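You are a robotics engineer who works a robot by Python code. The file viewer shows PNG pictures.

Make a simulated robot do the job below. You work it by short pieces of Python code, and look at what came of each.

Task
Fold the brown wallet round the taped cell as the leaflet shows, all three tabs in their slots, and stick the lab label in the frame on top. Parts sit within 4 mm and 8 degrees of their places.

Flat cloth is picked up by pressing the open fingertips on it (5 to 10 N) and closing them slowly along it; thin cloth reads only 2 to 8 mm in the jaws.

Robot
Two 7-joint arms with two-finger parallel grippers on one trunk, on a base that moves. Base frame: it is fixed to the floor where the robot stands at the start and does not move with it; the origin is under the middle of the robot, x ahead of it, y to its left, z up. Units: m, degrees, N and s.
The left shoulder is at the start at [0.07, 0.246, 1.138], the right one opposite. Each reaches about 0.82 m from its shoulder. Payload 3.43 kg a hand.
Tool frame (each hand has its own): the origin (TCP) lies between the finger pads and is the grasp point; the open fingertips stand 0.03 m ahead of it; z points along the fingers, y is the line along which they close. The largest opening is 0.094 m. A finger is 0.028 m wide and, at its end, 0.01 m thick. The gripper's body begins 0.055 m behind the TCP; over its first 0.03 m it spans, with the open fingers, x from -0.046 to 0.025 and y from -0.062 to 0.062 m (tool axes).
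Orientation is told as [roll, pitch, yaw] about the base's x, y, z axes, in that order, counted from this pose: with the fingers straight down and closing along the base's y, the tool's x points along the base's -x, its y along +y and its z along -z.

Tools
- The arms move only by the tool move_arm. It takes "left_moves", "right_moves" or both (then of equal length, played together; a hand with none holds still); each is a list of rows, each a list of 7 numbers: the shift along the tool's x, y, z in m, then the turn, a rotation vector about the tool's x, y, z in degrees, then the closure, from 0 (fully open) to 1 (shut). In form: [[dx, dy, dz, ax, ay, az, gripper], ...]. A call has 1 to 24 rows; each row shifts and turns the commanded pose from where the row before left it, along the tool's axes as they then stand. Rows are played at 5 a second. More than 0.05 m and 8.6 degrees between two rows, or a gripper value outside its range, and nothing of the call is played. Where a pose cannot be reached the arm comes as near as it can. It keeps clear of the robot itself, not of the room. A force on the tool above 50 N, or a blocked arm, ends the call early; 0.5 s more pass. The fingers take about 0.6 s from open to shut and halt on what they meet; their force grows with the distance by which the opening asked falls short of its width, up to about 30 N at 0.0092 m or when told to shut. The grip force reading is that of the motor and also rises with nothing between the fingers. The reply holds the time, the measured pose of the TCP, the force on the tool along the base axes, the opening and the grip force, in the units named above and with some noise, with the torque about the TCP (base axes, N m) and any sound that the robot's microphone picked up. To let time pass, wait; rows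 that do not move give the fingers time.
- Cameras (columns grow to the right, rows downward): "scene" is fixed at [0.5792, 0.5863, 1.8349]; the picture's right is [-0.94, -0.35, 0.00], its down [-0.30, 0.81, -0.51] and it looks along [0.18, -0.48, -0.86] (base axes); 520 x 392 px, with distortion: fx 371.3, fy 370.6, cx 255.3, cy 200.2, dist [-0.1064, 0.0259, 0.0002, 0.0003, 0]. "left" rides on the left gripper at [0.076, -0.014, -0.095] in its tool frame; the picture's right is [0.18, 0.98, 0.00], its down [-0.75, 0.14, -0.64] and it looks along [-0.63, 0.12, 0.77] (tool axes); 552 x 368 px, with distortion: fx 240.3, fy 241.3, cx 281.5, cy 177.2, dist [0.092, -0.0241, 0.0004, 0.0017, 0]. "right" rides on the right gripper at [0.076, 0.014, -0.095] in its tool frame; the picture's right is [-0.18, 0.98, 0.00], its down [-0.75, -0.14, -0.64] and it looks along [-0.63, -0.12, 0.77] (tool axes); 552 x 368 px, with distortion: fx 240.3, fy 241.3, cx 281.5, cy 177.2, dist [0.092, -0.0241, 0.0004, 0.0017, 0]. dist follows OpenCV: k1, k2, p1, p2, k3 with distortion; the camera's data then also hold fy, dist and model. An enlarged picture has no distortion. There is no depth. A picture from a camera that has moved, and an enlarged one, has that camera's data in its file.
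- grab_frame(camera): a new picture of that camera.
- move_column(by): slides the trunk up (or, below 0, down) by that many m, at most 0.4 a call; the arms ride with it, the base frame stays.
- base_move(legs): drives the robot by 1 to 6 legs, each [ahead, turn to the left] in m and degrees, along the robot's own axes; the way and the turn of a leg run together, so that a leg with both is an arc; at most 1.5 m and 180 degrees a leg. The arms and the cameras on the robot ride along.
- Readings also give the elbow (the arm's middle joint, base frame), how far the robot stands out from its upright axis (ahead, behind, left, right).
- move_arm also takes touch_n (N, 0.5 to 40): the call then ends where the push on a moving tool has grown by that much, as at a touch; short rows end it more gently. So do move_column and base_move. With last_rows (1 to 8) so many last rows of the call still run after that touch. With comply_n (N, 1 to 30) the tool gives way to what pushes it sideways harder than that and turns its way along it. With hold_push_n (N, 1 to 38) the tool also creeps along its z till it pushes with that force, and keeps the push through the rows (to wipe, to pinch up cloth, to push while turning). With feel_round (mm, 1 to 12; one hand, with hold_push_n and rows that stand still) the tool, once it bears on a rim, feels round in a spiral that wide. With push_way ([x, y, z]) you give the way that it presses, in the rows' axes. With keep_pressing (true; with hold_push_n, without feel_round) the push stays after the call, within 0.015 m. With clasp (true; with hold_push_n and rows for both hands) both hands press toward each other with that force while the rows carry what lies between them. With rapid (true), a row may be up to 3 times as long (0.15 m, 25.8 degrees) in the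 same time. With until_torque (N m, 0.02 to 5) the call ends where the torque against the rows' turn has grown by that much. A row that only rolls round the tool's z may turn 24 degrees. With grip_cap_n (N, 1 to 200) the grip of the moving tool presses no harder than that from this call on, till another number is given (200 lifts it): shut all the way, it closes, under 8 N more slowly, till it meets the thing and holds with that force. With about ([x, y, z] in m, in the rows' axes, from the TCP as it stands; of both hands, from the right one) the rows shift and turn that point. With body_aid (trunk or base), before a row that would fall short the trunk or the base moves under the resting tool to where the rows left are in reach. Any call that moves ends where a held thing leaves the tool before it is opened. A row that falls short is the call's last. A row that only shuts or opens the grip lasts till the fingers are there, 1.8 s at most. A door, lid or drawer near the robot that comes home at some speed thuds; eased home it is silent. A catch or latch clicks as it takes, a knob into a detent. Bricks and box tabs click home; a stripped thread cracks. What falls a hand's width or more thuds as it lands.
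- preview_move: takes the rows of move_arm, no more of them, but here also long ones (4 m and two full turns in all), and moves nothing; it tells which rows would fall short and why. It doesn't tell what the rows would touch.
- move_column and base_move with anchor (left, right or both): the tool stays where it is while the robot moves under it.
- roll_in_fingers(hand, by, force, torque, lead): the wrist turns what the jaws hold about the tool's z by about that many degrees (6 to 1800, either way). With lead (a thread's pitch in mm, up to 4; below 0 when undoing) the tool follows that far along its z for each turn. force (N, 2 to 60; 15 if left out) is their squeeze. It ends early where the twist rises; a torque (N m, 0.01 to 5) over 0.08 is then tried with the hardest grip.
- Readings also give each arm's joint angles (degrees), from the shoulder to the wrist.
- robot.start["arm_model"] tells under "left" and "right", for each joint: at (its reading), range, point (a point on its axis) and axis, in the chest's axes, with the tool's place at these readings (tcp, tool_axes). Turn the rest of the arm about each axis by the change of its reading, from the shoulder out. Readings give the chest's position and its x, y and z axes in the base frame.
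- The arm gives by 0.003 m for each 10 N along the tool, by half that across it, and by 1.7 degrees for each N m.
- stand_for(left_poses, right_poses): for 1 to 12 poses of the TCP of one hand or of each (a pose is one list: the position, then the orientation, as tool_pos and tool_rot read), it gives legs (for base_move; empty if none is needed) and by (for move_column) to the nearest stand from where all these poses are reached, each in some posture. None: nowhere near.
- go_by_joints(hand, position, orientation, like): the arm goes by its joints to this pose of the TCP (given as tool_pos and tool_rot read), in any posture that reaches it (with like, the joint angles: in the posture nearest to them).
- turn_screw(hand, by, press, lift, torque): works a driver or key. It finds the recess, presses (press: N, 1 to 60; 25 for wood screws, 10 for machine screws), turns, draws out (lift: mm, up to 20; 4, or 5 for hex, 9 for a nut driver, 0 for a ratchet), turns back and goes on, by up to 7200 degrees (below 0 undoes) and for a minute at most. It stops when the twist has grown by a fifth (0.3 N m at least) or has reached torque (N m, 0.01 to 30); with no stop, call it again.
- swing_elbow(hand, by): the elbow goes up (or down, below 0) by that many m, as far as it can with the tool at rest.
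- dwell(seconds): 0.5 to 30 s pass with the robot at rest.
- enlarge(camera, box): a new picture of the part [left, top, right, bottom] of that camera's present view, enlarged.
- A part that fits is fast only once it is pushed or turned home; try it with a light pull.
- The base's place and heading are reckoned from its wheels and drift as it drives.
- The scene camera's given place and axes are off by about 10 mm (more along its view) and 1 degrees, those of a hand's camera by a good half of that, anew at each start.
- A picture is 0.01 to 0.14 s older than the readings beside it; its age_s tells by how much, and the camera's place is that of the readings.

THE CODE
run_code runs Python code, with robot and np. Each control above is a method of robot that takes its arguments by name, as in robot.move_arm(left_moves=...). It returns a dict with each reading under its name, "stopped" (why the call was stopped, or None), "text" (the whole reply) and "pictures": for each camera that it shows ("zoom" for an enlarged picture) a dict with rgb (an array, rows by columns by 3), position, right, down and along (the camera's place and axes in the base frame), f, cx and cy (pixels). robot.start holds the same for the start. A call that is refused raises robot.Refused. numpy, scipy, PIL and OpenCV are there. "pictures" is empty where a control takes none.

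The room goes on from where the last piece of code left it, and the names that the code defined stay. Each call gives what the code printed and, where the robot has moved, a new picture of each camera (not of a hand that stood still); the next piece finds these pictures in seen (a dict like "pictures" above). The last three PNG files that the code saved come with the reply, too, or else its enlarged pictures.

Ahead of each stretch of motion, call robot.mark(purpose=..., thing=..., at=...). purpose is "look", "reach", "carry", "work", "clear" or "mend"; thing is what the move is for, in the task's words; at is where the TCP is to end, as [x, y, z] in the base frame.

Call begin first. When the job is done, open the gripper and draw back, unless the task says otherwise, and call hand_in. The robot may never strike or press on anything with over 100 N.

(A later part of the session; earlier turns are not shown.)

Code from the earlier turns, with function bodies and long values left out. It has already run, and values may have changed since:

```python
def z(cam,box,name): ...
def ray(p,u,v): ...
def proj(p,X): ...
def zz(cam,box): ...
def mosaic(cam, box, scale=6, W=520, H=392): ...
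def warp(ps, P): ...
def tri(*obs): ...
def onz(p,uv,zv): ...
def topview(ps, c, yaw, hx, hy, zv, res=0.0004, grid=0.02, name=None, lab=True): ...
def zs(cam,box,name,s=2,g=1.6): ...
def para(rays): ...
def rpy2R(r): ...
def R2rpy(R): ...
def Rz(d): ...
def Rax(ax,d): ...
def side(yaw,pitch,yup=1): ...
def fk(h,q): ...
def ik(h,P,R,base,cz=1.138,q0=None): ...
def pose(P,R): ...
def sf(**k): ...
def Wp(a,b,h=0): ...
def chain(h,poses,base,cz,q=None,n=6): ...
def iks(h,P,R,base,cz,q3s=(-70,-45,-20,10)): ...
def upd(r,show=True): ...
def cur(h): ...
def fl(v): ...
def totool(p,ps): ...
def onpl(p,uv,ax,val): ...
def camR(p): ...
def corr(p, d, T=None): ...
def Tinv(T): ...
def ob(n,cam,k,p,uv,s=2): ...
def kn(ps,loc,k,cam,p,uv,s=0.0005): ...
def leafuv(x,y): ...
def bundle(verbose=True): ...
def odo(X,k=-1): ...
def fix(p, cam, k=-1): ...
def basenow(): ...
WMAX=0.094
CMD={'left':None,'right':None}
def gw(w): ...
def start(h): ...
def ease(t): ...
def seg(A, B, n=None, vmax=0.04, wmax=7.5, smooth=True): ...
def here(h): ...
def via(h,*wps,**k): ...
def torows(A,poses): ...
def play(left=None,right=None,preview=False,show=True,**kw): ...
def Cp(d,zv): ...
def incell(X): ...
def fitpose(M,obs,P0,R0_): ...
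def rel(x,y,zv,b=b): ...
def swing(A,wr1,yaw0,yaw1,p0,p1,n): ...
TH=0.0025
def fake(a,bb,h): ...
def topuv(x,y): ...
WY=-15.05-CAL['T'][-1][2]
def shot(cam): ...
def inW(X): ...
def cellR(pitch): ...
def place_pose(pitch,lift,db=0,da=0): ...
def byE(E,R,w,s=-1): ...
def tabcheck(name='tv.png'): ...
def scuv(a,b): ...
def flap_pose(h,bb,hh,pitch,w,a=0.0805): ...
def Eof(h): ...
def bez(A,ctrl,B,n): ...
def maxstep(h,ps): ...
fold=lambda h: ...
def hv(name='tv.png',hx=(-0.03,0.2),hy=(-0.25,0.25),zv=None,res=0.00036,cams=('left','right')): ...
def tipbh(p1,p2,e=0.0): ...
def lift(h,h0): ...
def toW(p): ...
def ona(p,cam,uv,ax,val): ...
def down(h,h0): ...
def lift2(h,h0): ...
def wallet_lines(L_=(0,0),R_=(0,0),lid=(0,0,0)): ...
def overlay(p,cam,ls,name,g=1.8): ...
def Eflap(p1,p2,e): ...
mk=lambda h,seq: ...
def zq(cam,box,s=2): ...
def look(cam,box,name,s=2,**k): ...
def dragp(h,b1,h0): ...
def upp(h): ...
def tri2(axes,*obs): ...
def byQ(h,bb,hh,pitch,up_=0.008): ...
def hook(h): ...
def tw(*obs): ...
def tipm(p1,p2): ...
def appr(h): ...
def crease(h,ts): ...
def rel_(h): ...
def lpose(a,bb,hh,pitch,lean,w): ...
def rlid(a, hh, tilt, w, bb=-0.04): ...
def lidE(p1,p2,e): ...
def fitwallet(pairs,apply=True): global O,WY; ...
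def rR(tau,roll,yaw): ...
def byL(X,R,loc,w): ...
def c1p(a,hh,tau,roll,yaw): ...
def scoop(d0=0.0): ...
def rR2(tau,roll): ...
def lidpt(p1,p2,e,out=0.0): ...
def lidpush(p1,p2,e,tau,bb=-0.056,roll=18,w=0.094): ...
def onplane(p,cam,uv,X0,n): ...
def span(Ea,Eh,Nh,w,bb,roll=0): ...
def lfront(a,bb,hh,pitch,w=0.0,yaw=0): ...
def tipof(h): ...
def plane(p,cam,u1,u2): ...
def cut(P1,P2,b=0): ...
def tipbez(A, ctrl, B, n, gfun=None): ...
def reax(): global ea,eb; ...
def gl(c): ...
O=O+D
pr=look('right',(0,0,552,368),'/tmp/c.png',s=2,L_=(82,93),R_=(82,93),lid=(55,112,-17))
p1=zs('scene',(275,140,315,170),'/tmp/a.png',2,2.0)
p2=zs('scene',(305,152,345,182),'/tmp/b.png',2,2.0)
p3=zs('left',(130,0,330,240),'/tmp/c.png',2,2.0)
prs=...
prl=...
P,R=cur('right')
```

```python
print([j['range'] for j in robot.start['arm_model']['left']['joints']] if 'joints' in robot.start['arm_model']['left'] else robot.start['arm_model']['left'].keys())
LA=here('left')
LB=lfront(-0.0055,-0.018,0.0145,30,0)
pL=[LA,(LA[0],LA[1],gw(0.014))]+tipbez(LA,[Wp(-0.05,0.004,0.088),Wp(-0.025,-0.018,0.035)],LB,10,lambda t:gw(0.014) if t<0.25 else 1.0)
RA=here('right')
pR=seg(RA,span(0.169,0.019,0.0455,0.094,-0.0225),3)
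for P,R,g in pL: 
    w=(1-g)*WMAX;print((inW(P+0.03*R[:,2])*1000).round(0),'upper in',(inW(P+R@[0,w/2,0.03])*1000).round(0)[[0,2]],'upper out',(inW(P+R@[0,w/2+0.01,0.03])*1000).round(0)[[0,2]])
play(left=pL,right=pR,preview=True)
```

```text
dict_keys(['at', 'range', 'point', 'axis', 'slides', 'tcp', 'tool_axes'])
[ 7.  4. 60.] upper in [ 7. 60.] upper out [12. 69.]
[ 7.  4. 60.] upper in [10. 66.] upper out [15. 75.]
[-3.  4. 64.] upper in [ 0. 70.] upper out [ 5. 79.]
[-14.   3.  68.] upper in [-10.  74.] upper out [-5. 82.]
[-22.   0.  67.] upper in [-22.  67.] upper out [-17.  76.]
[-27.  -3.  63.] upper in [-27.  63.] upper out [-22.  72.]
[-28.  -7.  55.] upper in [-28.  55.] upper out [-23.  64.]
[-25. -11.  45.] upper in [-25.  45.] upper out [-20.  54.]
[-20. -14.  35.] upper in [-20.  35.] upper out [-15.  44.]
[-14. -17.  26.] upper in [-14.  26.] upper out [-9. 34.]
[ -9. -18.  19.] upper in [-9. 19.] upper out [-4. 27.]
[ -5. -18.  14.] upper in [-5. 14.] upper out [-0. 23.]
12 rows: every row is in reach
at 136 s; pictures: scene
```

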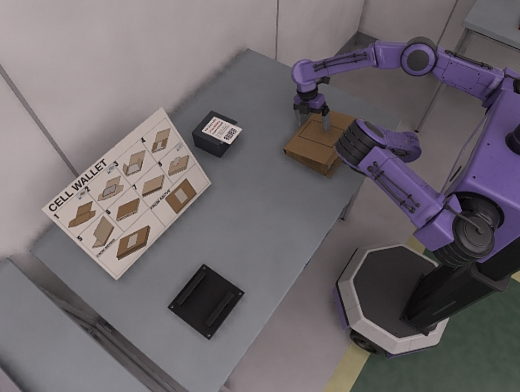

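```python
pL=[LA,LA,(LA[0],LA[1],gw(0.014))]+tipbez(LA,[Wp(-0.052,0.004,0.088),Wp(-0.027,-0.018,0.035)],LB,9,lambda t:gw(0.014) if t<0.4 else 1.0)
robot.mark(purpose='reach',thing='front ledge of the wallet (pin the base)',at=fl(LB[0]))
r=play(left=pL,right=pR)
print(tipof('left'),Eof('right'))
t_=tipof('left')
if abs(t_[0]+4.5)<3 and not r['stopped']:
    r=play(left=seg(here('left'),lfront(-0.0055,-0.018,0.007,30,0),6,smooth=False),touch_n=6)
    print(tipof('left'),Eof('right'))
look('scene',(265,100,405,205),'/tmp/a.png',s=2,L_=(86,89),R_=(86,89),lid=(68,100,-17))
pl=look('left',(0,0,552,368),'/tmp/b.png',s=2,L_=(86,89),R_=(86,89),lid=(68,100,-17))
```

```text
t 138.8 stopped None base [0.162, -0.0759, -15.4] chest z 1.1426
  left [ 0.5416 -0.279   0.8291] [  60.1    0.1 -105.4] F [ 0.7 -0.1  0.5] T [ 0.04  0.01 -0.01] w 0.0001 22.9 q [  90.  -13.   53.  100. -113. -111.   79.]
  right [ 0.6987 -0.3276  0.8604] [16.4  0.1 74.7] F [ 2.  -0.4  0.6] T [ 0.01 -0.07 -0.03] w 0.0941 0.0 q [104.  -5.  22.  47.  10. -90. -43.]
  > left joints allow a turn about the tool's z of: [100.0, -140.0]
  > right joints allow a turn about the tool's z of: [230.0, -150.0]
  > stops so far: 1, the hardest at 52 N
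  err left [ 2.1 -0.1 -0.4] [ 0.1 -0.1 -0.2]
  err right [ 2.3 -1.4 -0.6] [-0.1  0.1 -0.1]
[ -3.4311 -17.6306  14.1567] [171.5739 -23.4123  18.3478]
t 140.8 stopped stopped in row 6 (left hand): the force on the tool changed by as much as was asked; the commanded pose now lies on the row's line, as far along as the tool got base [0.162, -0.0759, -15.4] chest z 1.1426
  left [ 0.5417 -0.277   0.8263] [  60.6    0.1 -105.5] F [-0.3  0.2  2.4] T [-0.01 -0.08 -0.03] w 0.0001 22.3 q [  90.  -13.   53.  100. -114. -111.   80.]
  right [ 0.6986 -0.3275  0.8605] [16.5  0.2 74.7] F [ 1.3  0.  -0.2] T [-0.04 -0.05 -0.02] w 0.0941 0.1 q [104.  -6.  22.  47.  10. -90. -43.]
  > left joints allow a turn about the tool's z of: [90.0, -130.0]
  > stops so far: 1, the hardest at 52 N
  > stopped in row 6 (left hand): the force on the tool changed by as much as was asked; the commanded pose now lies on the row's line, as far along as the tool got
[ -3.7296 -15.7208  11.5842] [171.3776 -23.4155  18.384 ]
at 141 s; pictures: scene, right, left, a.png, b.png
```

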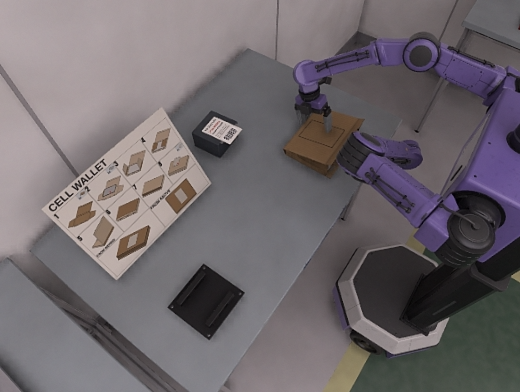

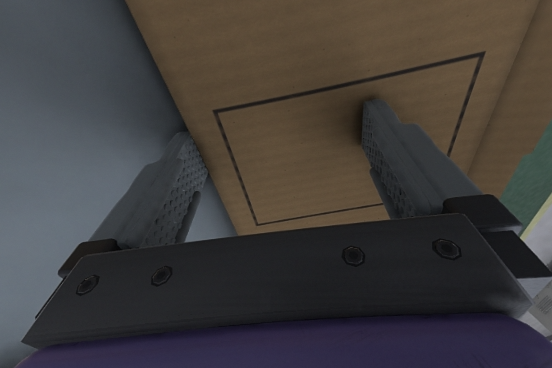

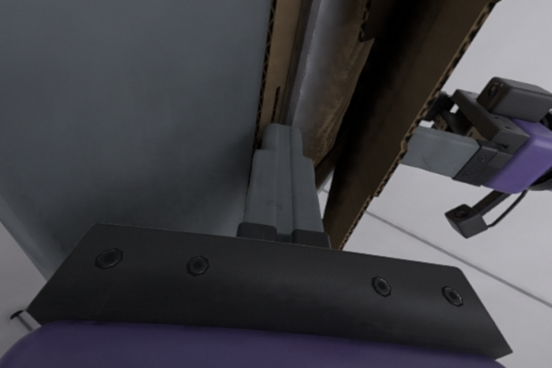

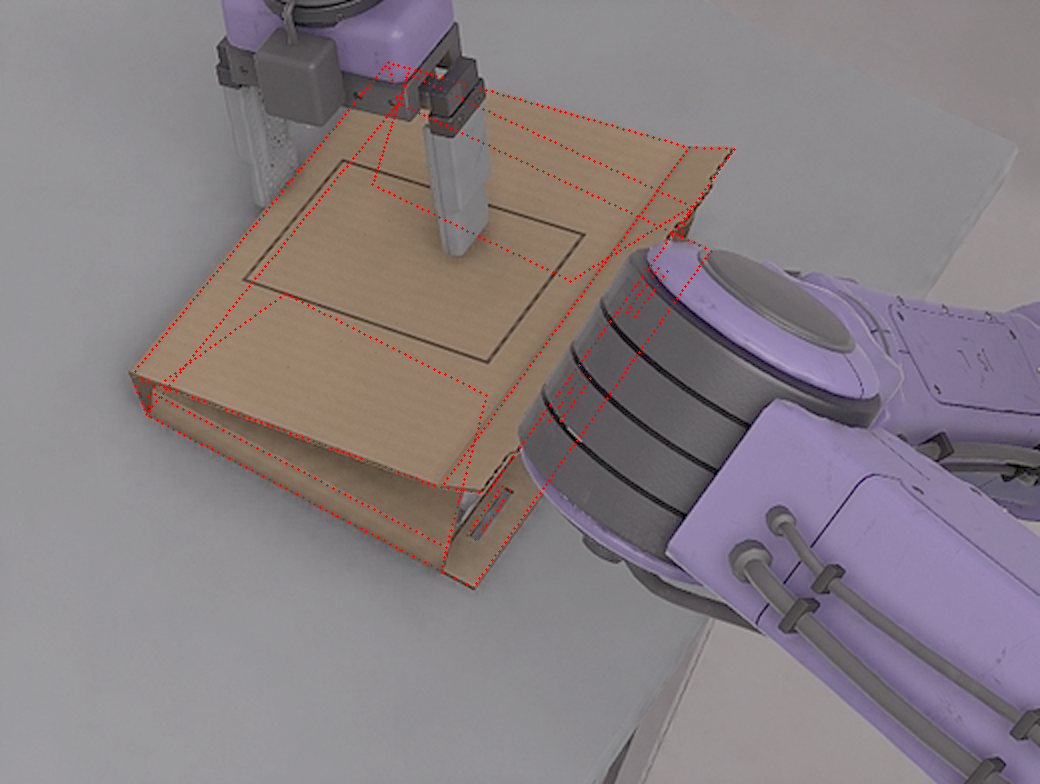

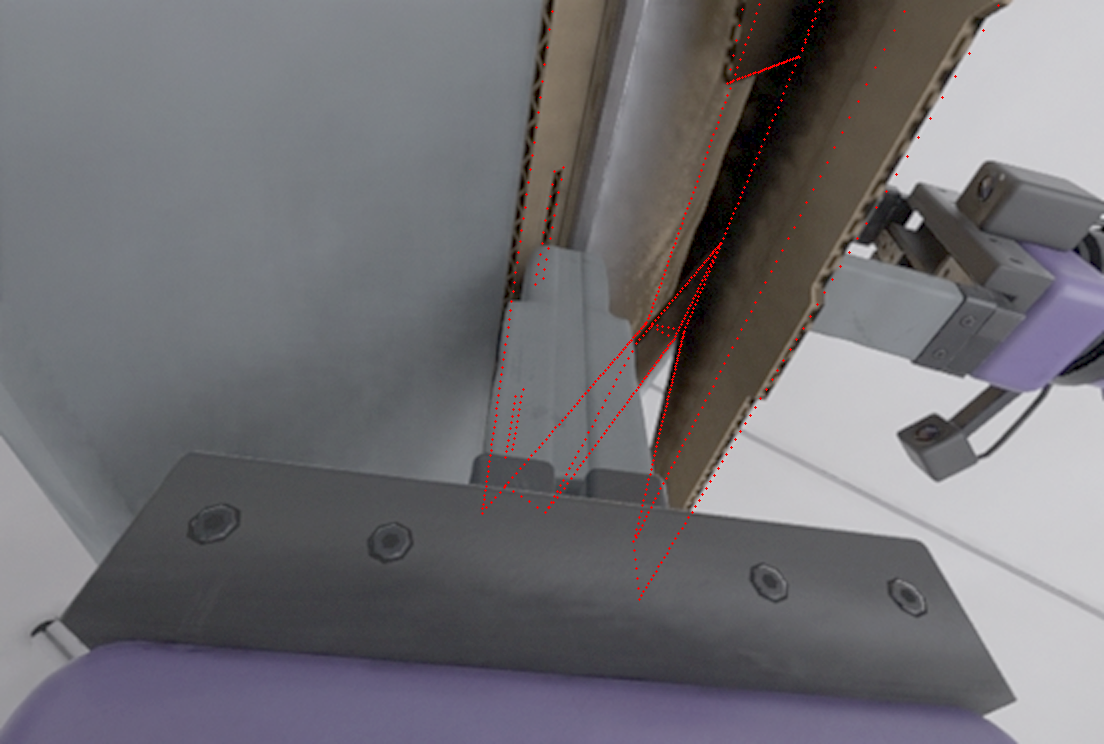

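```python
CMD['left']=lfront(-0.0055,-0.018,0.0112,30,0)[:2]
pL=seg(here('left'),lfront(-0.0055,-0.018,0.0082,30,0),2)
RA=here('right');RB=span(0.1585,0.0205,0.047,0.094,-0.0225)
pR=[RA]*2+seg(RA,RB,6)+[RB]*2
robot.mark(purpose='work',thing='back wall of the wallet (fold it upright)',at=fl(RB[0]))
r=play(left=pL,right=pR)
print(tipof('left'),Eof('right'))
look('scene',(265,100,405,205),'/tmp/a.png',s=2,L_=(86,89),R_=(86,89),lid=(90,78,-17))
p1=zs('scene',(275,140,315,170),'/tmp/b.png',2,2.0)
pl=look('left',(0,0,552,368),'/tmp/c.png',s=2,L_=(86,89),R_=(86,89),lid=(90,78,-17))
```

```text
t 142.9 stopped None base [0.162, -0.0759, -15.4] chest z 1.1427
  left [ 0.5413 -0.2783  0.8249] [  60.6    0.  -105.6] F [1.4 0.6 9.4] T [-0.09 -0.22  0.05] w 0.0001 22.6 q [  90.  -13.   52.  100. -114. -110.   80.]
  right [ 0.689  -0.3258  0.8627] [16.4  0.1 74.8] F [ 2.8 -0.4  0.6] T [ 0.01 -0.15 -0.02] w 0.0941 0.0 q [107.  -5.  22.  53.   9. -86. -44.]
  > left joints allow a turn about the tool's z of: [90.0, -130.0]
  > right joints allow a turn about the tool's z of: [210.0, -150.0]
  > stops so far: 1, the hardest at 52 N
  err left [1.8 0.6 1.7] [-0.2 -0.6 -0.4]
  err right [ 2.7 -2.4  0.2] [-0.1  0.1  0. ]
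[ -3.7752 -17.1515  10.1842] [161.7415 -24.1545  20.6478]
at 143 s; pictures: scene, right, a.png, b.png, c.png
```

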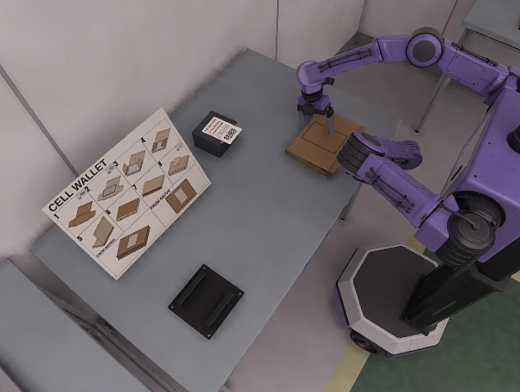

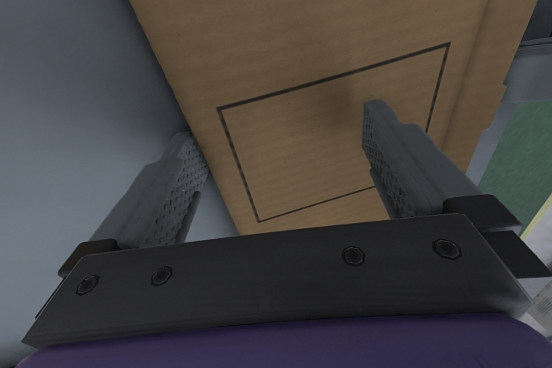

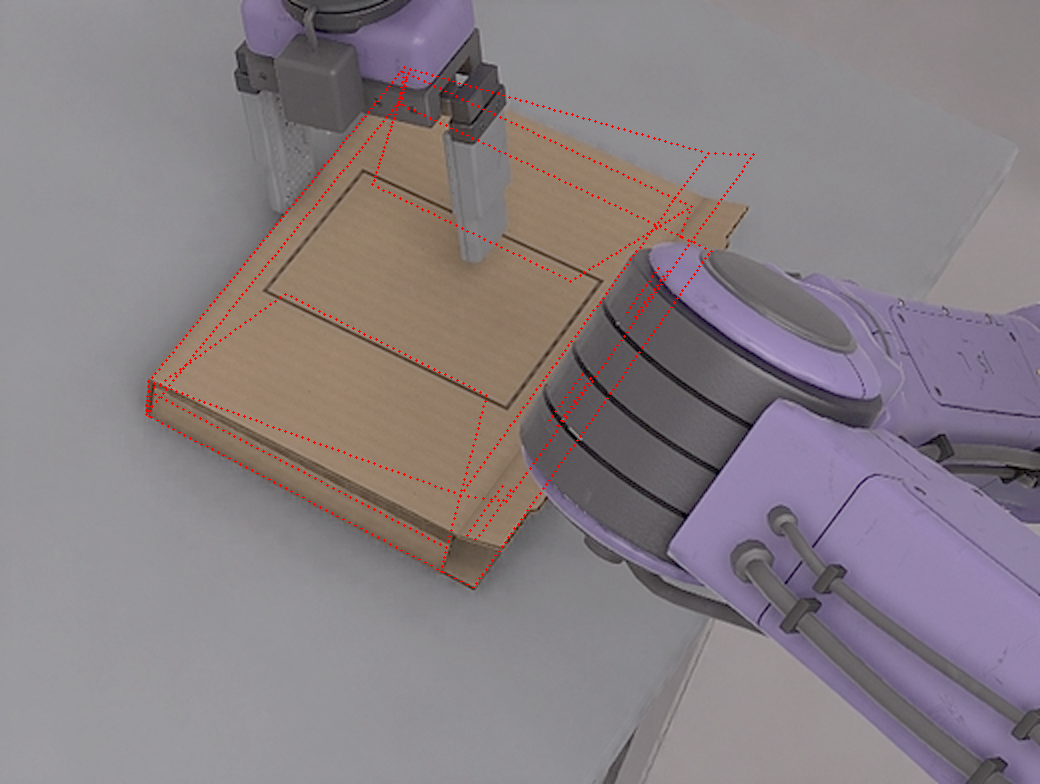

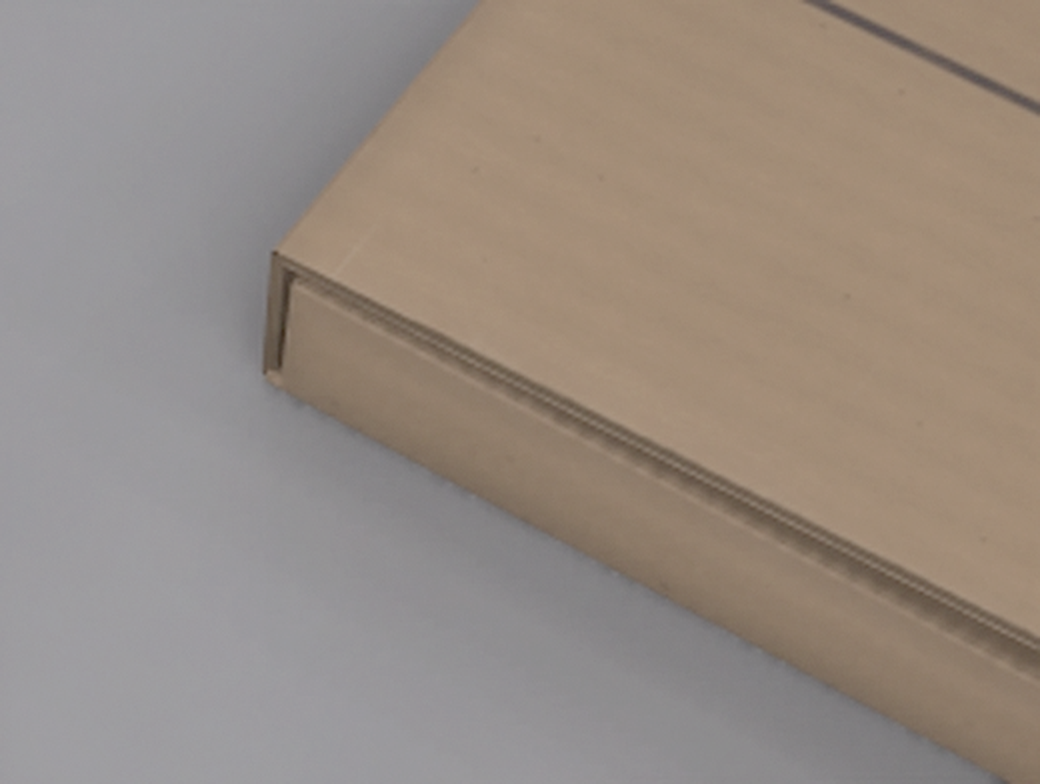

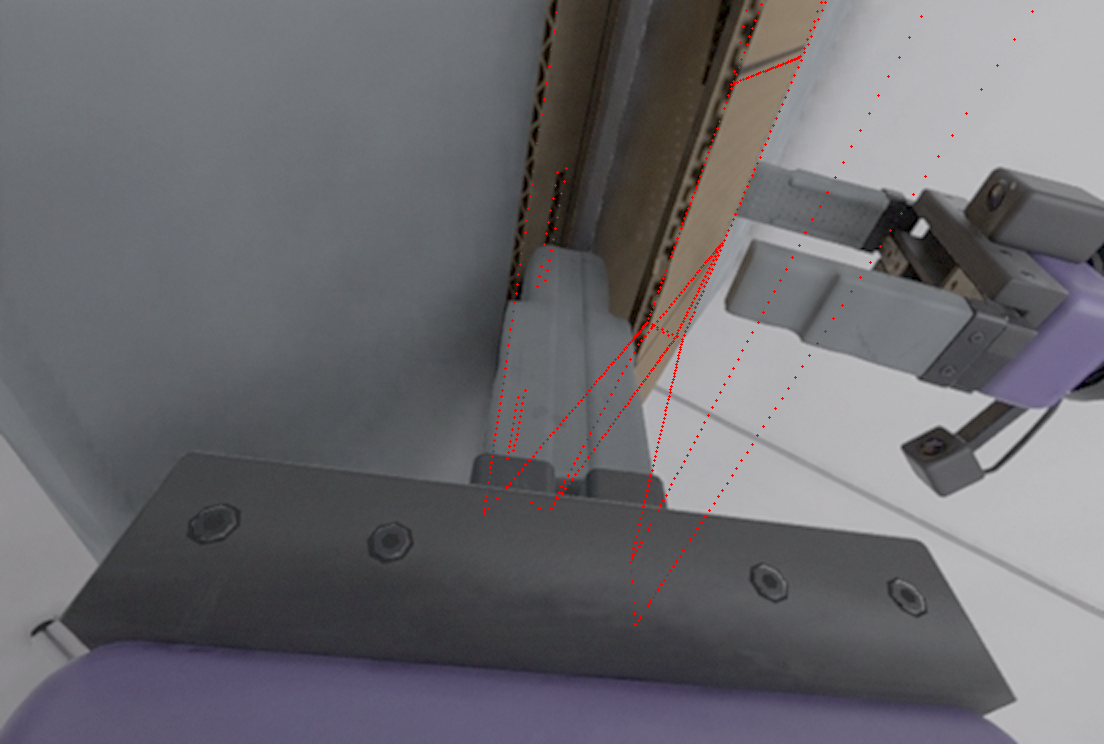

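```python
def lC2(a,bb,hh,pitch):   # left pose by the upper outer corner of the shut fingertips
    p=np.radians(pitch);return lfront(a-0.01*np.sin(p),bb,hh-0.01*np.cos(p),pitch,0)
LA=here('left')
LM=lfront(-0.030,-0.018,0.0265,31,0)
LB=lC2(-0.016,-0.022,0.046,62)
pL=[lfront(-0.0065,-0.018,0.0125,30,0),lfront(-0.016,-0.018,0.018,30,0),LM]+tipbez(LM,[Wp(-0.058,-0.02,0.036)],LB,6)
RA=here('right');RB=span(0.1585,0.0205,0.032,0.094,-0.0225)
pR=[RA]*2+seg(RA,RB,6)
for P,R,g in pL: print((inW(P+0.03*R[:,2])*1000).round(0),'C1',(inW(P+R@[0,-0.01,0.03])*1000).round(0)[[0,2]],'C2',(inW(P+R@[0,0.01,0.03])*1000).round(0)[[0,2]])
play(left=pL,right=pR,preview=True);print(maxstep('left',pL))
play(left=pL+seg(LB,lC2(0,-0.022,0.012,62),3),preview=True)
```

```text
[ -6. -18.  12.] C1 [-11.   4.] C2 [-1. 21.]
[-16. -18.  18.] C1 [-21.   9.] C2 [-11.  27.]
[-30. -18.  26.] C1 [-35.  18.] C2 [-25.  35.]
[-36. -18.  29.] C1 [-42.  21.] C2 [-30.  37.]
[-41. -19.  32.] C1 [-48.  24.] C2 [-35.  39.]
[-43. -20.  35.] C1 [-50.  28.] C2 [-35.  42.]
[-39. -21.  38.] C1 [-47.  32.] C2 [-31.  44.]
[-32. -22.  40.] C1 [-40.  35.] C2 [-23.  45.]
[-25. -22.  41.] C1 [-34.  37.] C2 [-16.  46.]
9 rows: every row is in reach
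(np.float64(0.016), np.float64(6.3))
12 rows: every row is in reach
at 143 s; pictures: scene
```

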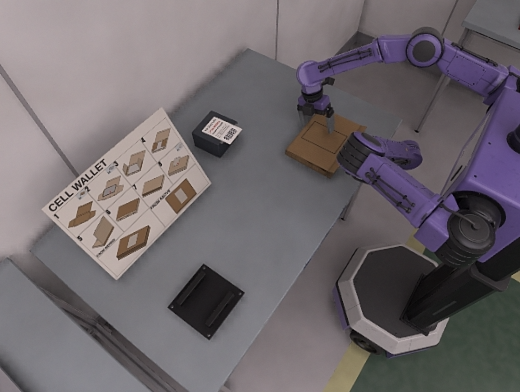

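```python
LB=lC2(-0.017,-0.034,0.048,62)
pL=[lfront(-0.0065,-0.018,0.013,30,0),lfront(-0.016,-0.018,0.018,30,0),LM]+tipbez(LM,[Wp(-0.058,-0.026,0.038)],LB,6)
robot.mark(purpose='reach',thing='front lip of the wallet',at=fl(LB[0]))
r=play(left=pL,right=pR)
def C2now(): P,R=cur('left');return (inW(P+R@[0,0.01,0.03])*1000).round(1)
def Nnow(): P,R=cur('right');return (inW(P+R@[0,0.047,0.03])*1000).round(1)
print(C2now(),Eof('right'),Nnow())
look('scene',(275,135,345,188),'/tmp/a.png',s=2,L_=(90,90),R_=(90,90),lid=(90,90,-15))
p2=zs('scene',(305,152,345,182),'/tmp/b.png',2,2.0)
pl=look('left',(0,0,552,368),'/tmp/c.png',s=2,L_=(90,90),R_=(90,90),lid=(90,90,-15))
```

```text
t 145.3 stopped None base [0.162, -0.0759, -15.4] chest z 1.1436
  left [ 0.5282 -0.2911  0.8681] [  27.9    0.  -105.1] F [0.8 0.2 0.1] T [0.01 0.   0.02] w 0.0001 23.1 q [ 90.  -2.  73.  99. -92. -97.  48.]
  right [ 0.6827 -0.3238  0.8547] [ 7.   0.3 74.5] F [ 2.2 -0.1 -0.8] T [-0.04 -0.05 -0.03] w 0.0941 0.0 q [115.  -5.  20.  68.   0. -66. -48.]
  > left joints allow a turn about the tool's z of: [220.0, -120.0]
  > right joints allow a turn about the tool's z of: [130.0, -150.0]
  > stops so far: 1, the hardest at 52 N
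  err left [ 1.   1.  -1.7] [0.  0.1 0.1]
  err right [ 2.5 -2.  -1.3] [-0.3  0.1 -0.3]
[-16.3 -32.7  46.3] [161.5137 -24.2142  19.2014] [ 68.2 -23.7  30.7]
at 145 s; pictures: scene, right, left, a.png, b.png, c.png
```

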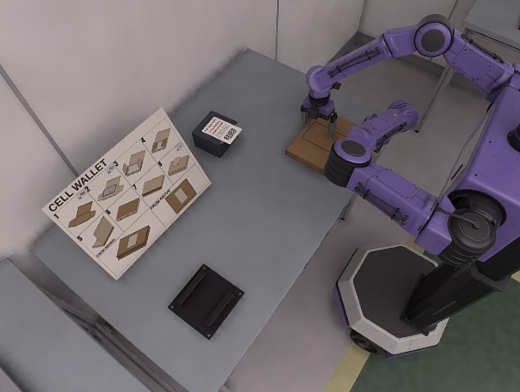

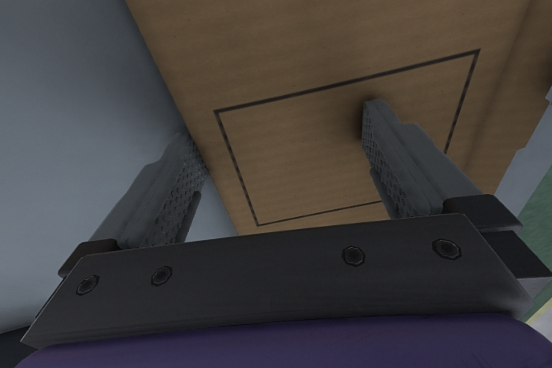

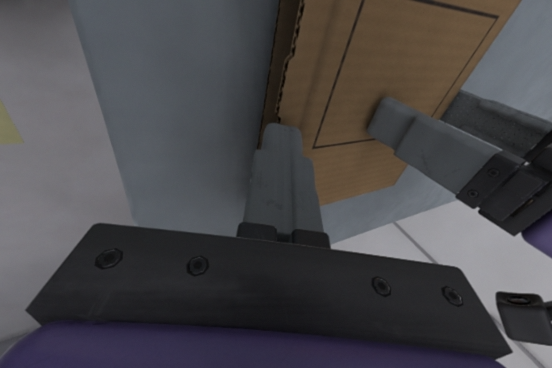

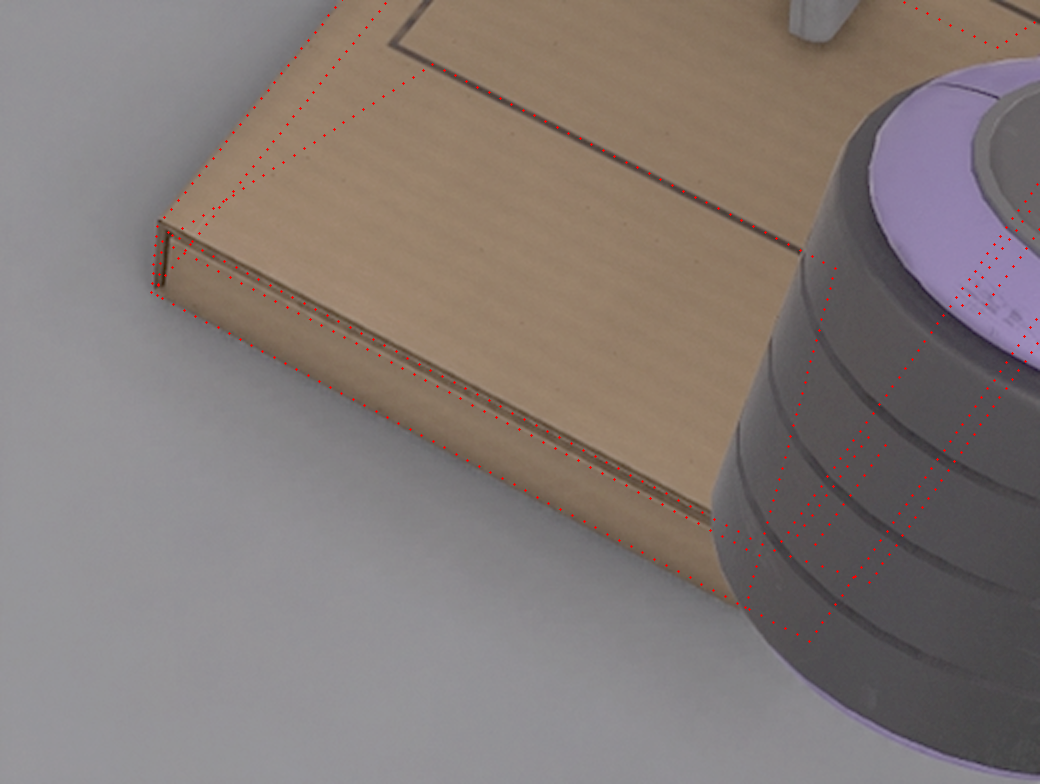

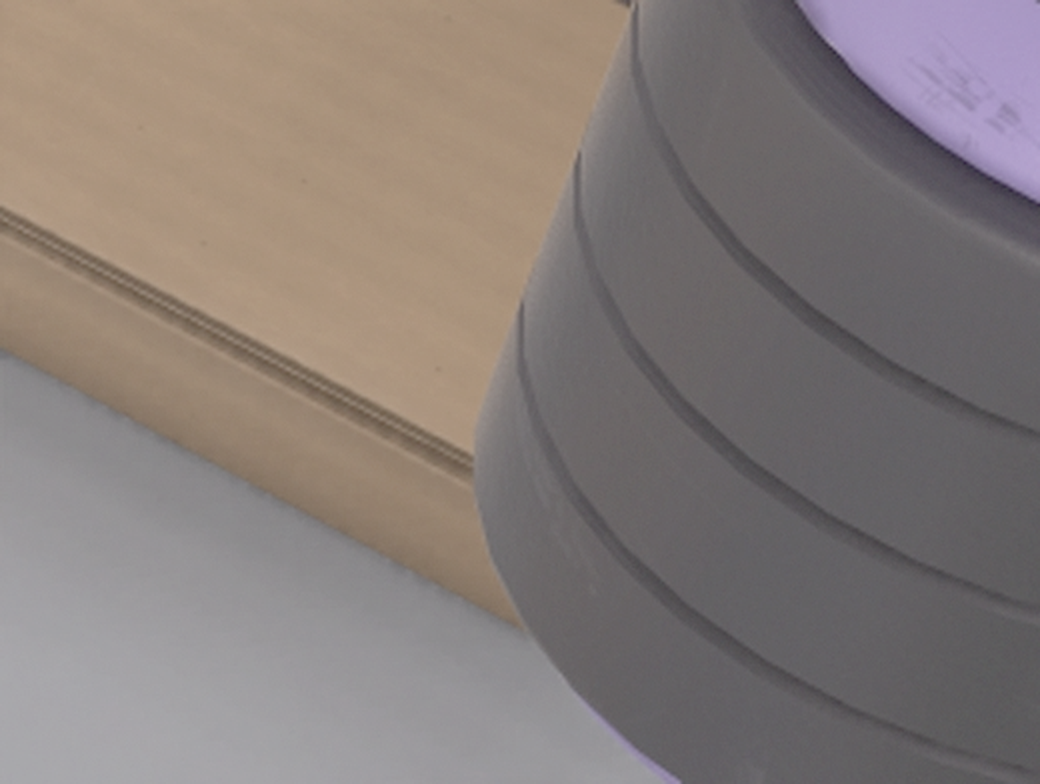

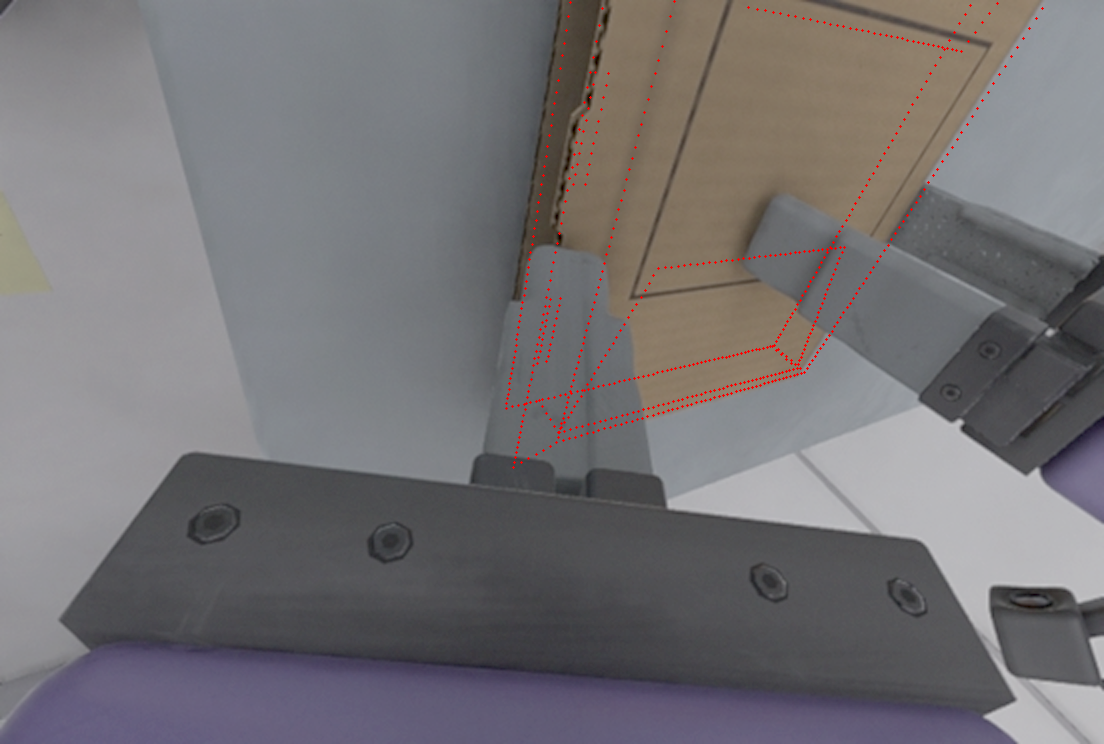

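```python
print('ledge edge L cam',ona(pl,'left',(559,0),2,TH),ona(pl,'left',(537,160),2,TH),ona(pl,'left',(516,295),2,TH))
print('frame NR',ona(pl,'left',(634,297),2,0.0285),'FL',ona(pl,'left',(990,44),2,0.0275))
pr=zs('right',(0,0,552,368),'/tmp/a.png',2,1.6)
p3=zs('left',(230,0,380,150),'/tmp/b.png',2,2.0)
p1=zs('scene',(280,105,360,165),'/tmp/c.png',2,1.6)
```

```text
ledge edge L cam [-18.1025  32.0203   2.5   ] [-17.5704  -8.9325   2.5   ] [-17.9259 -58.7536   2.5   ]
frame NR [ 14.5796 -46.6907  28.5   ] FL [141.7579  43.2295  27.5   ]
at 145 s; pictures: a.png, b.png, c.png
```

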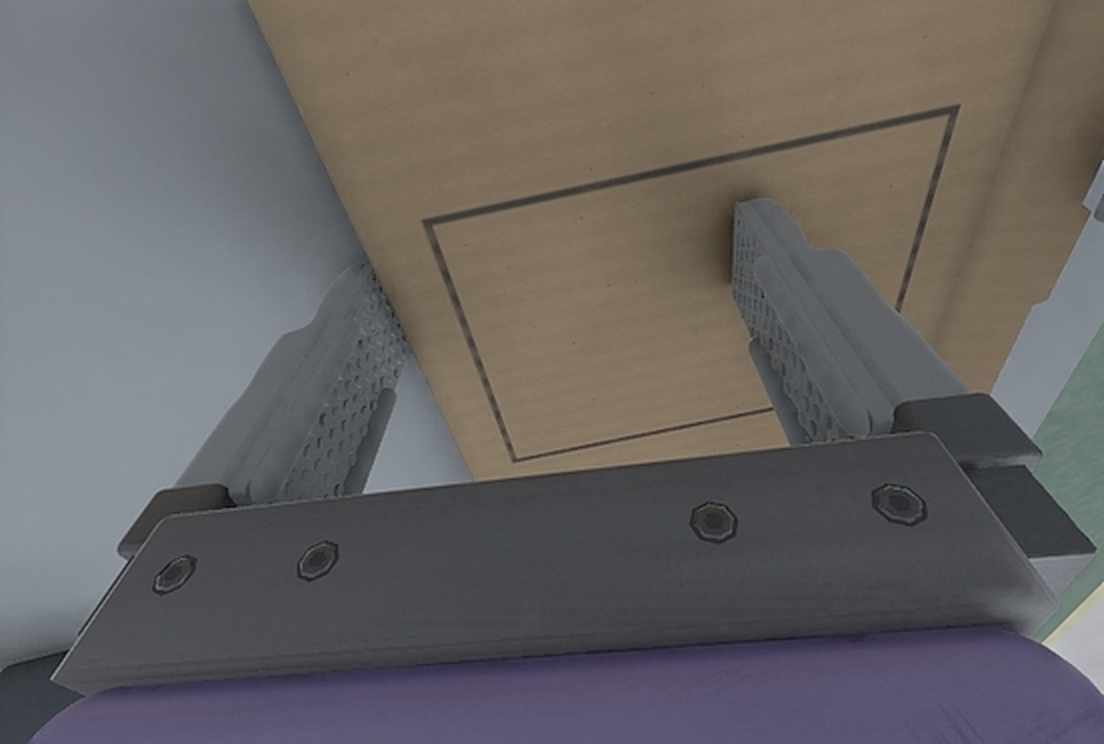

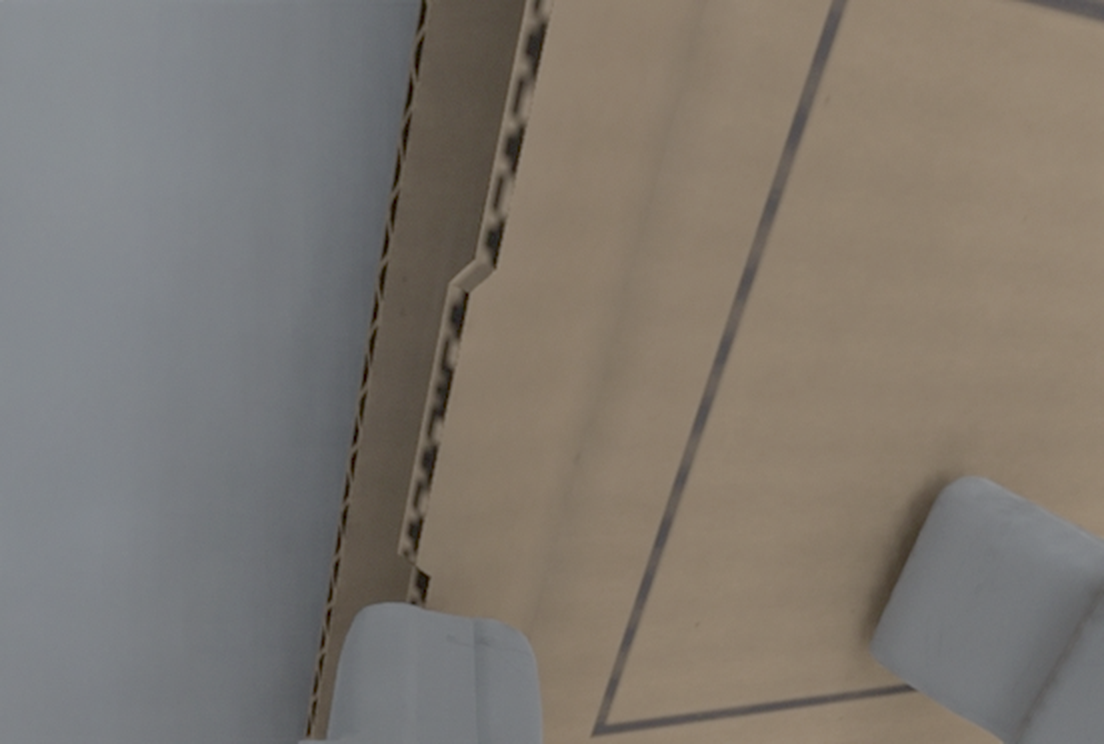

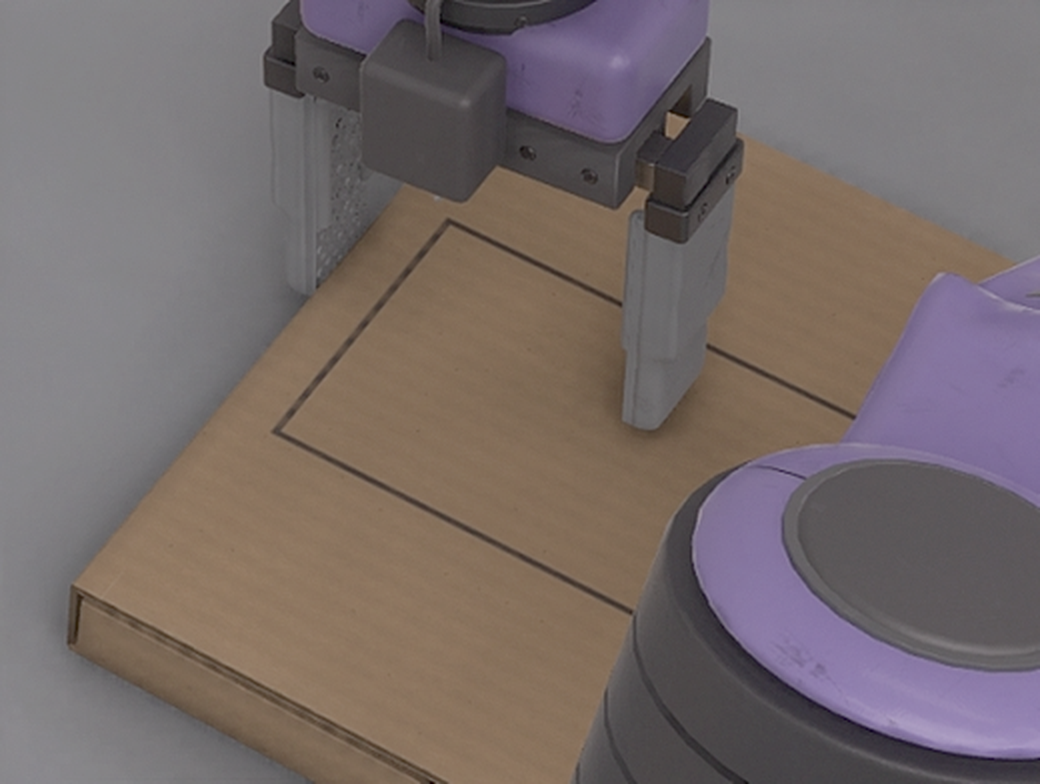

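```python
print('NR',tw((pr,'right',(955,109)),(p3,'left',(598,732))))
print('FL L+R',tw((pr,'right',(514,461)),(pl,'left',(990,44))),'S+R',tw((pr,'right',(514,461)),(p1,'scene',(277,431))))
print('FR S+R',tw((pr,'right',(427,222)),(p1,'scene',(449,222))))
for nm,u in [('NR',(955,109)),('FR',(427,222)),('FL',(514,461))]: print(nm,'R cam',ona(pr,'right',u,2,0.0275).round(1))
for nm,u in [('FR',(449,222)),('FL',(277,431))]: print(nm,'S cam',ona(p1,'scene',u,2,0.0275).round(1))
print('tab -b tip',tw((pr,'right',(1101,160)),(p3,'left',(417,560))))
print('tab +b tip',tw((pr,'right',(1049,298)),(p3,'left',(470,293))),'root',tw((pr,'right',(1032,307)),(p3,'left',(496,270))))
print('crease',cut(plane(p3,'left',(700,5),(540,590)),plane(pr,'right',(1048,0),(935,335)),-34))
```

```text
NR (array([ 14.9, -47.6,  27.5]), array([0.4, 0.4]))
FL L+R (array([145.2,  43.2,  25.8]), array([0.1, 0.1])) S+R (array([144.5,  42.1,  26.7]), array([0.5, 0.5]))
FR S+R (array([143.4, -49. ,  26.5]), array([0.2, 0.2]))
NR R cam [ 15.1 -47.3  27.5]
FR R cam [143.5 -49.3  27.5]
FL R cam [144.9  41.4  27.5]
FR S cam [142.8 -48.   27.5]
FL S cam [143.7  42.8  27.5]
tab -b tip (array([-24.3, -22.4,  29.4]), array([5., 5.]))
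tab +b tip (array([-25.6,  12.8,  35. ]), array([0.3, 0.3])) root (array([-22.4,  15.2,  34.3]), array([0.2, 0.2]))
crease [ -1.0539 -34.      25.8561]
at 145 s; pictures: none, as the robot has not moved
```

```python
arc=[(-0.017,0.041),(-0.017,0.033),(-0.017,0.0265),(-0.0158,0.021),(-0.0135,0.017),(-0.0105,0.0148),(-0.0085,0.0142),(-0.007,0.0142)]
pL=[lC2(a_,-0.034,h_,62) for a_,h_ in arc]
robot.mark(purpose='work',thing='front lip of the wallet (fold it down, tabs into slots)',at=fl(lC2(-0.001,-0.034,0.012,62)[0]))
r=play(left=pL,touch_n=14)
print(C2now(),Eof('right'),Nnow())
pl=look('left',(0,0,552,368),'/tmp/a.png',s=2,L_=(90,90),R_=(90,90),lid=(90,90,70))
p3=zs('left',(230,0,380,150),'/tmp/b.png',2,2.0)
look('scene',(275,135,345,188),'/tmp/c.png',s=2,L_=(90,90),R_=(90,90),lid=(90,90,70))
```

```text
t 147.6 stopped None base [0.162, -0.0759, -15.4] chest z 1.14
  left [ 0.5351 -0.2938  0.8364] [  27.9    0.  -105.1] F [-6.2  4.8  6.7] T [0.05 0.02 0.04] w 0.0001 21.8 q [ 87.  -3.  70.  96. -95. -93.  46.]
  right [ 0.6831 -0.3239  0.8549] [ 6.8  0.3 74.6] F [ 6.2 -1.  -1.8] T [-0.01 -0.09 -0.02] w 0.0941 0.7 q [115.  -4.  20.  68.   0. -66. -47.]
  > left joints allow a turn about the tool's z of: [210.0, -130.0]
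  > stops so far: 1, the hardest at 52 N
  err left [-1.7  0.9  0.4] [0.  0.1 0.1]
[ -9.  -33.5  14.6] [162.0502 -24.1303  19.5519] [ 68.7 -23.7  30.7]
at 148 s; pictures: scene, left, a.png, b.png, c.png
```

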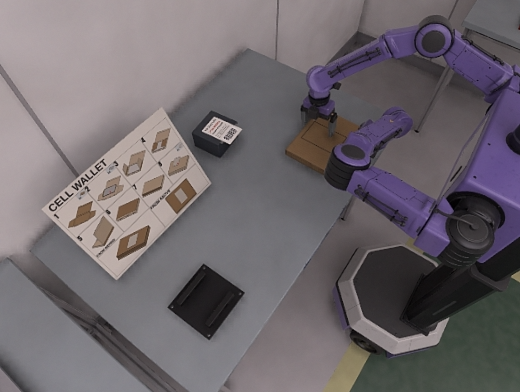

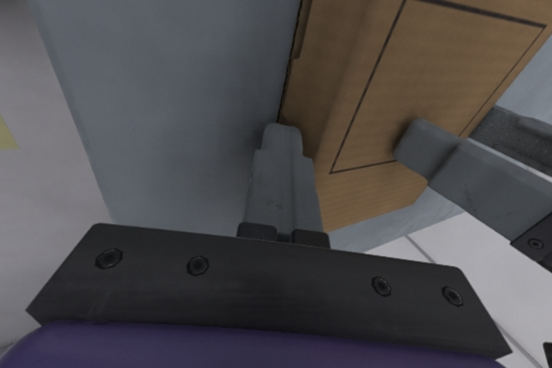

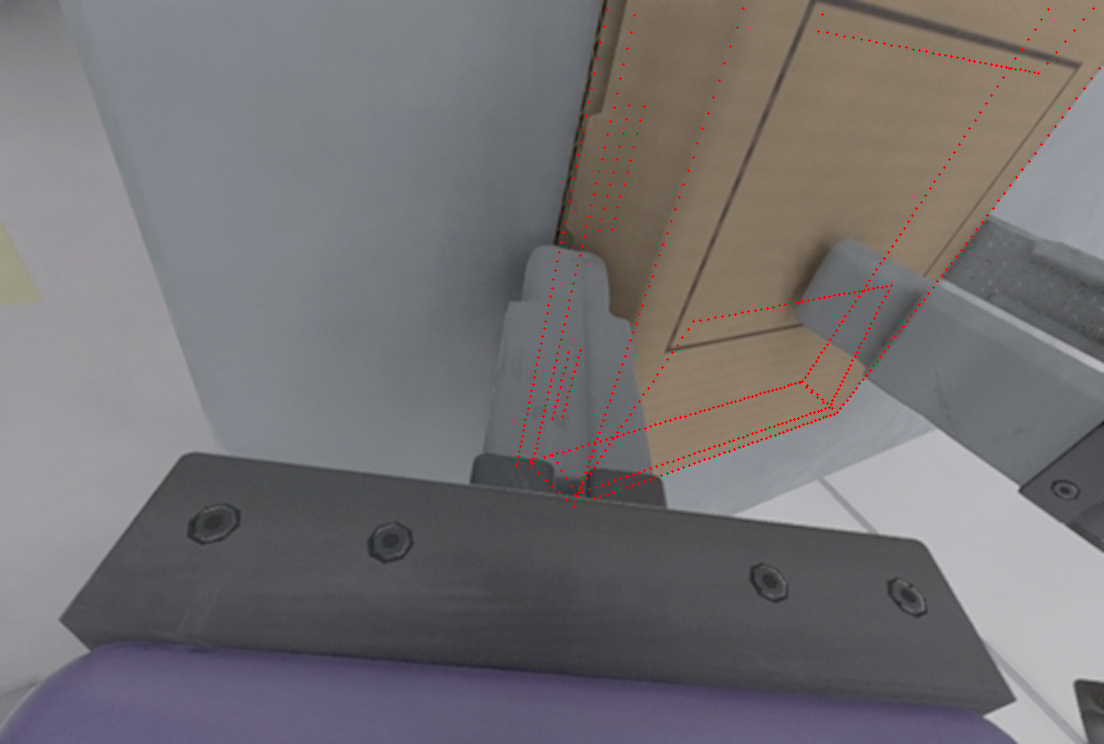

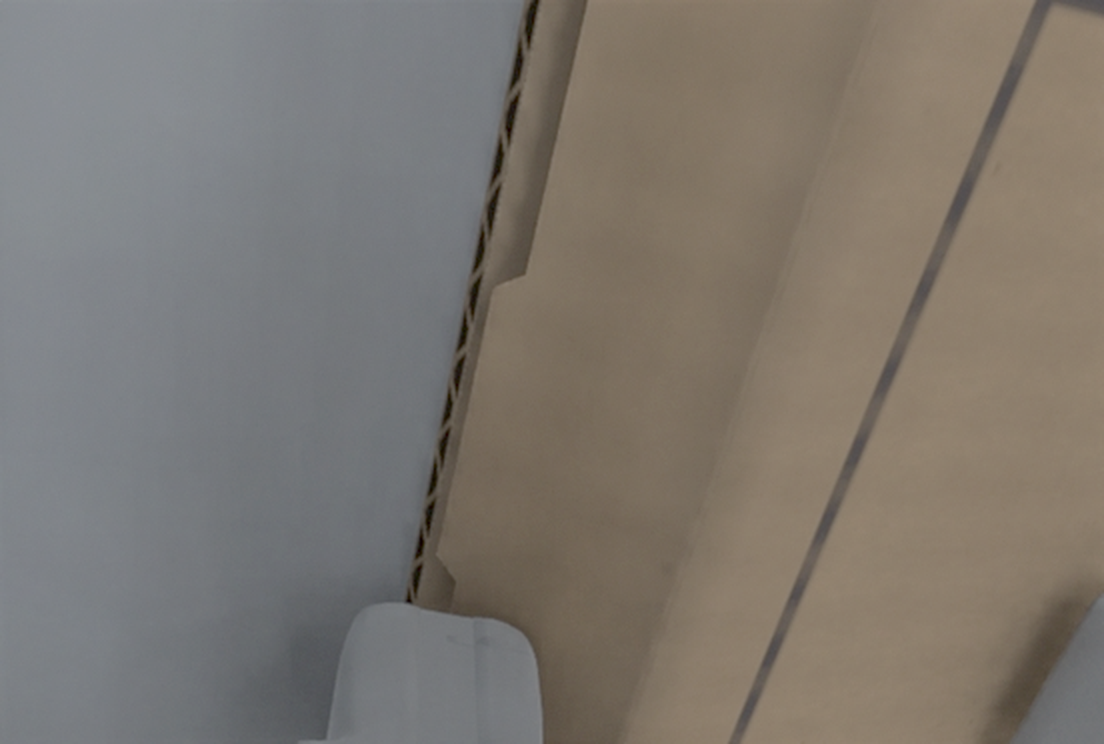

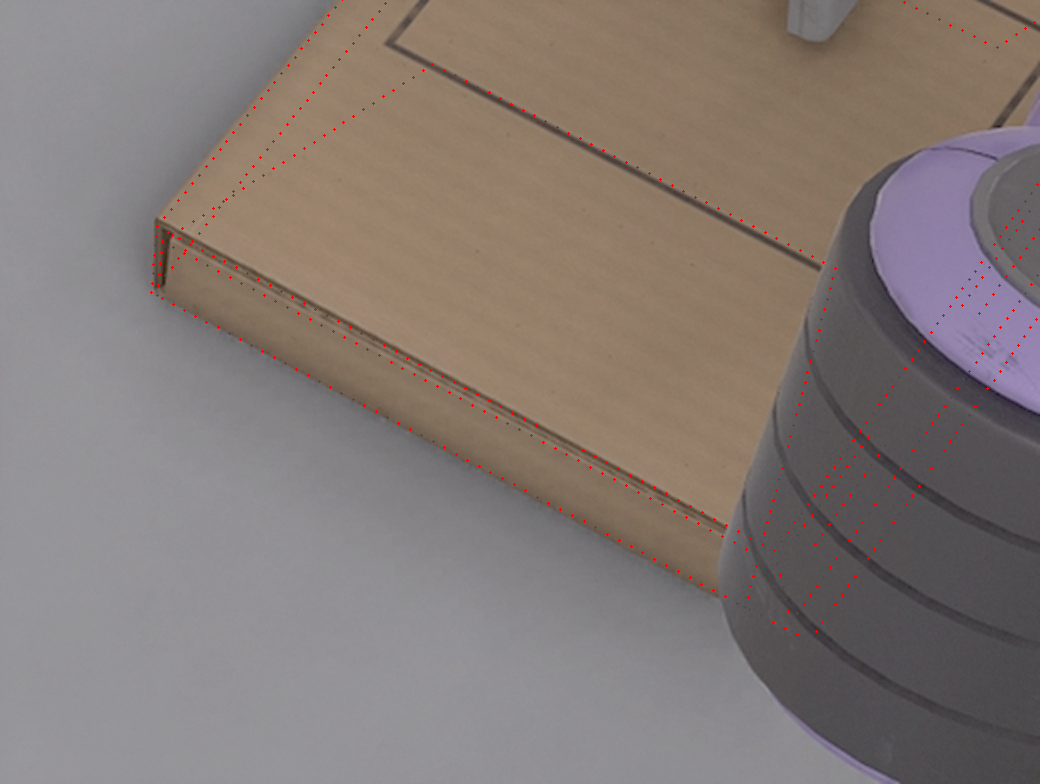

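```python
arc=[(-0.006,0.0158),(-0.004,0.0164),(-0.002,0.0164),(-0.0005,0.016),(0.0005,0.0155)]
pL=[lC2(a_,-0.0335,h_,62) for a_,h_ in arc]
r=play(left=pL,touch_n=10)
print(C2now(),Eof('right'),Nnow())
pl=look('left',(0,0,552,368),'/tmp/a.png',s=2,L_=(90,90),R_=(90,90),lid=(90,90,90))
p3=zs('left',(230,0,380,150),'/tmp/b.png',2,2.0)
look('scene',(275,135,345,188),'/tmp/c.png',s=2,L_=(90,90),R_=(90,90),lid=(90,90,90))
```

```text
t 148.9 stopped None base [0.162, -0.0759, -15.4] chest z 1.1401
  left [ 0.5385 -0.2943  0.8375] [  27.6    0.  -105.4] F [-12.5   3.8   4.8] T [ 0.07  0.16 -0.03] w 0.0001 22.1 q [ 88.  -3.  70.  95. -95. -92.  44.]
  right [ 0.684  -0.3244  0.8551] [ 6.7  0.3 74.5] F [ 9.7 -1.5 -3.7] T [-0.08 -0.17  0.01] w 0.0941 0.3 q [115.  -4.  20.  68.   0. -66. -48.]
  > left joints allow a turn about the tool's z of: [210.0, -130.0]
  > stops so far: 1, the hardest at 52 N
  err left [-5.7  1.9  0.2] [ 0.1  0.4 -0.2]
[ -5.7 -33.2  15.6] [163.1108 -24.4521  19.8273] [ 69.7 -23.9  30.8]
at 149 s; pictures: scene, left, a.png, b.png, c.png
```

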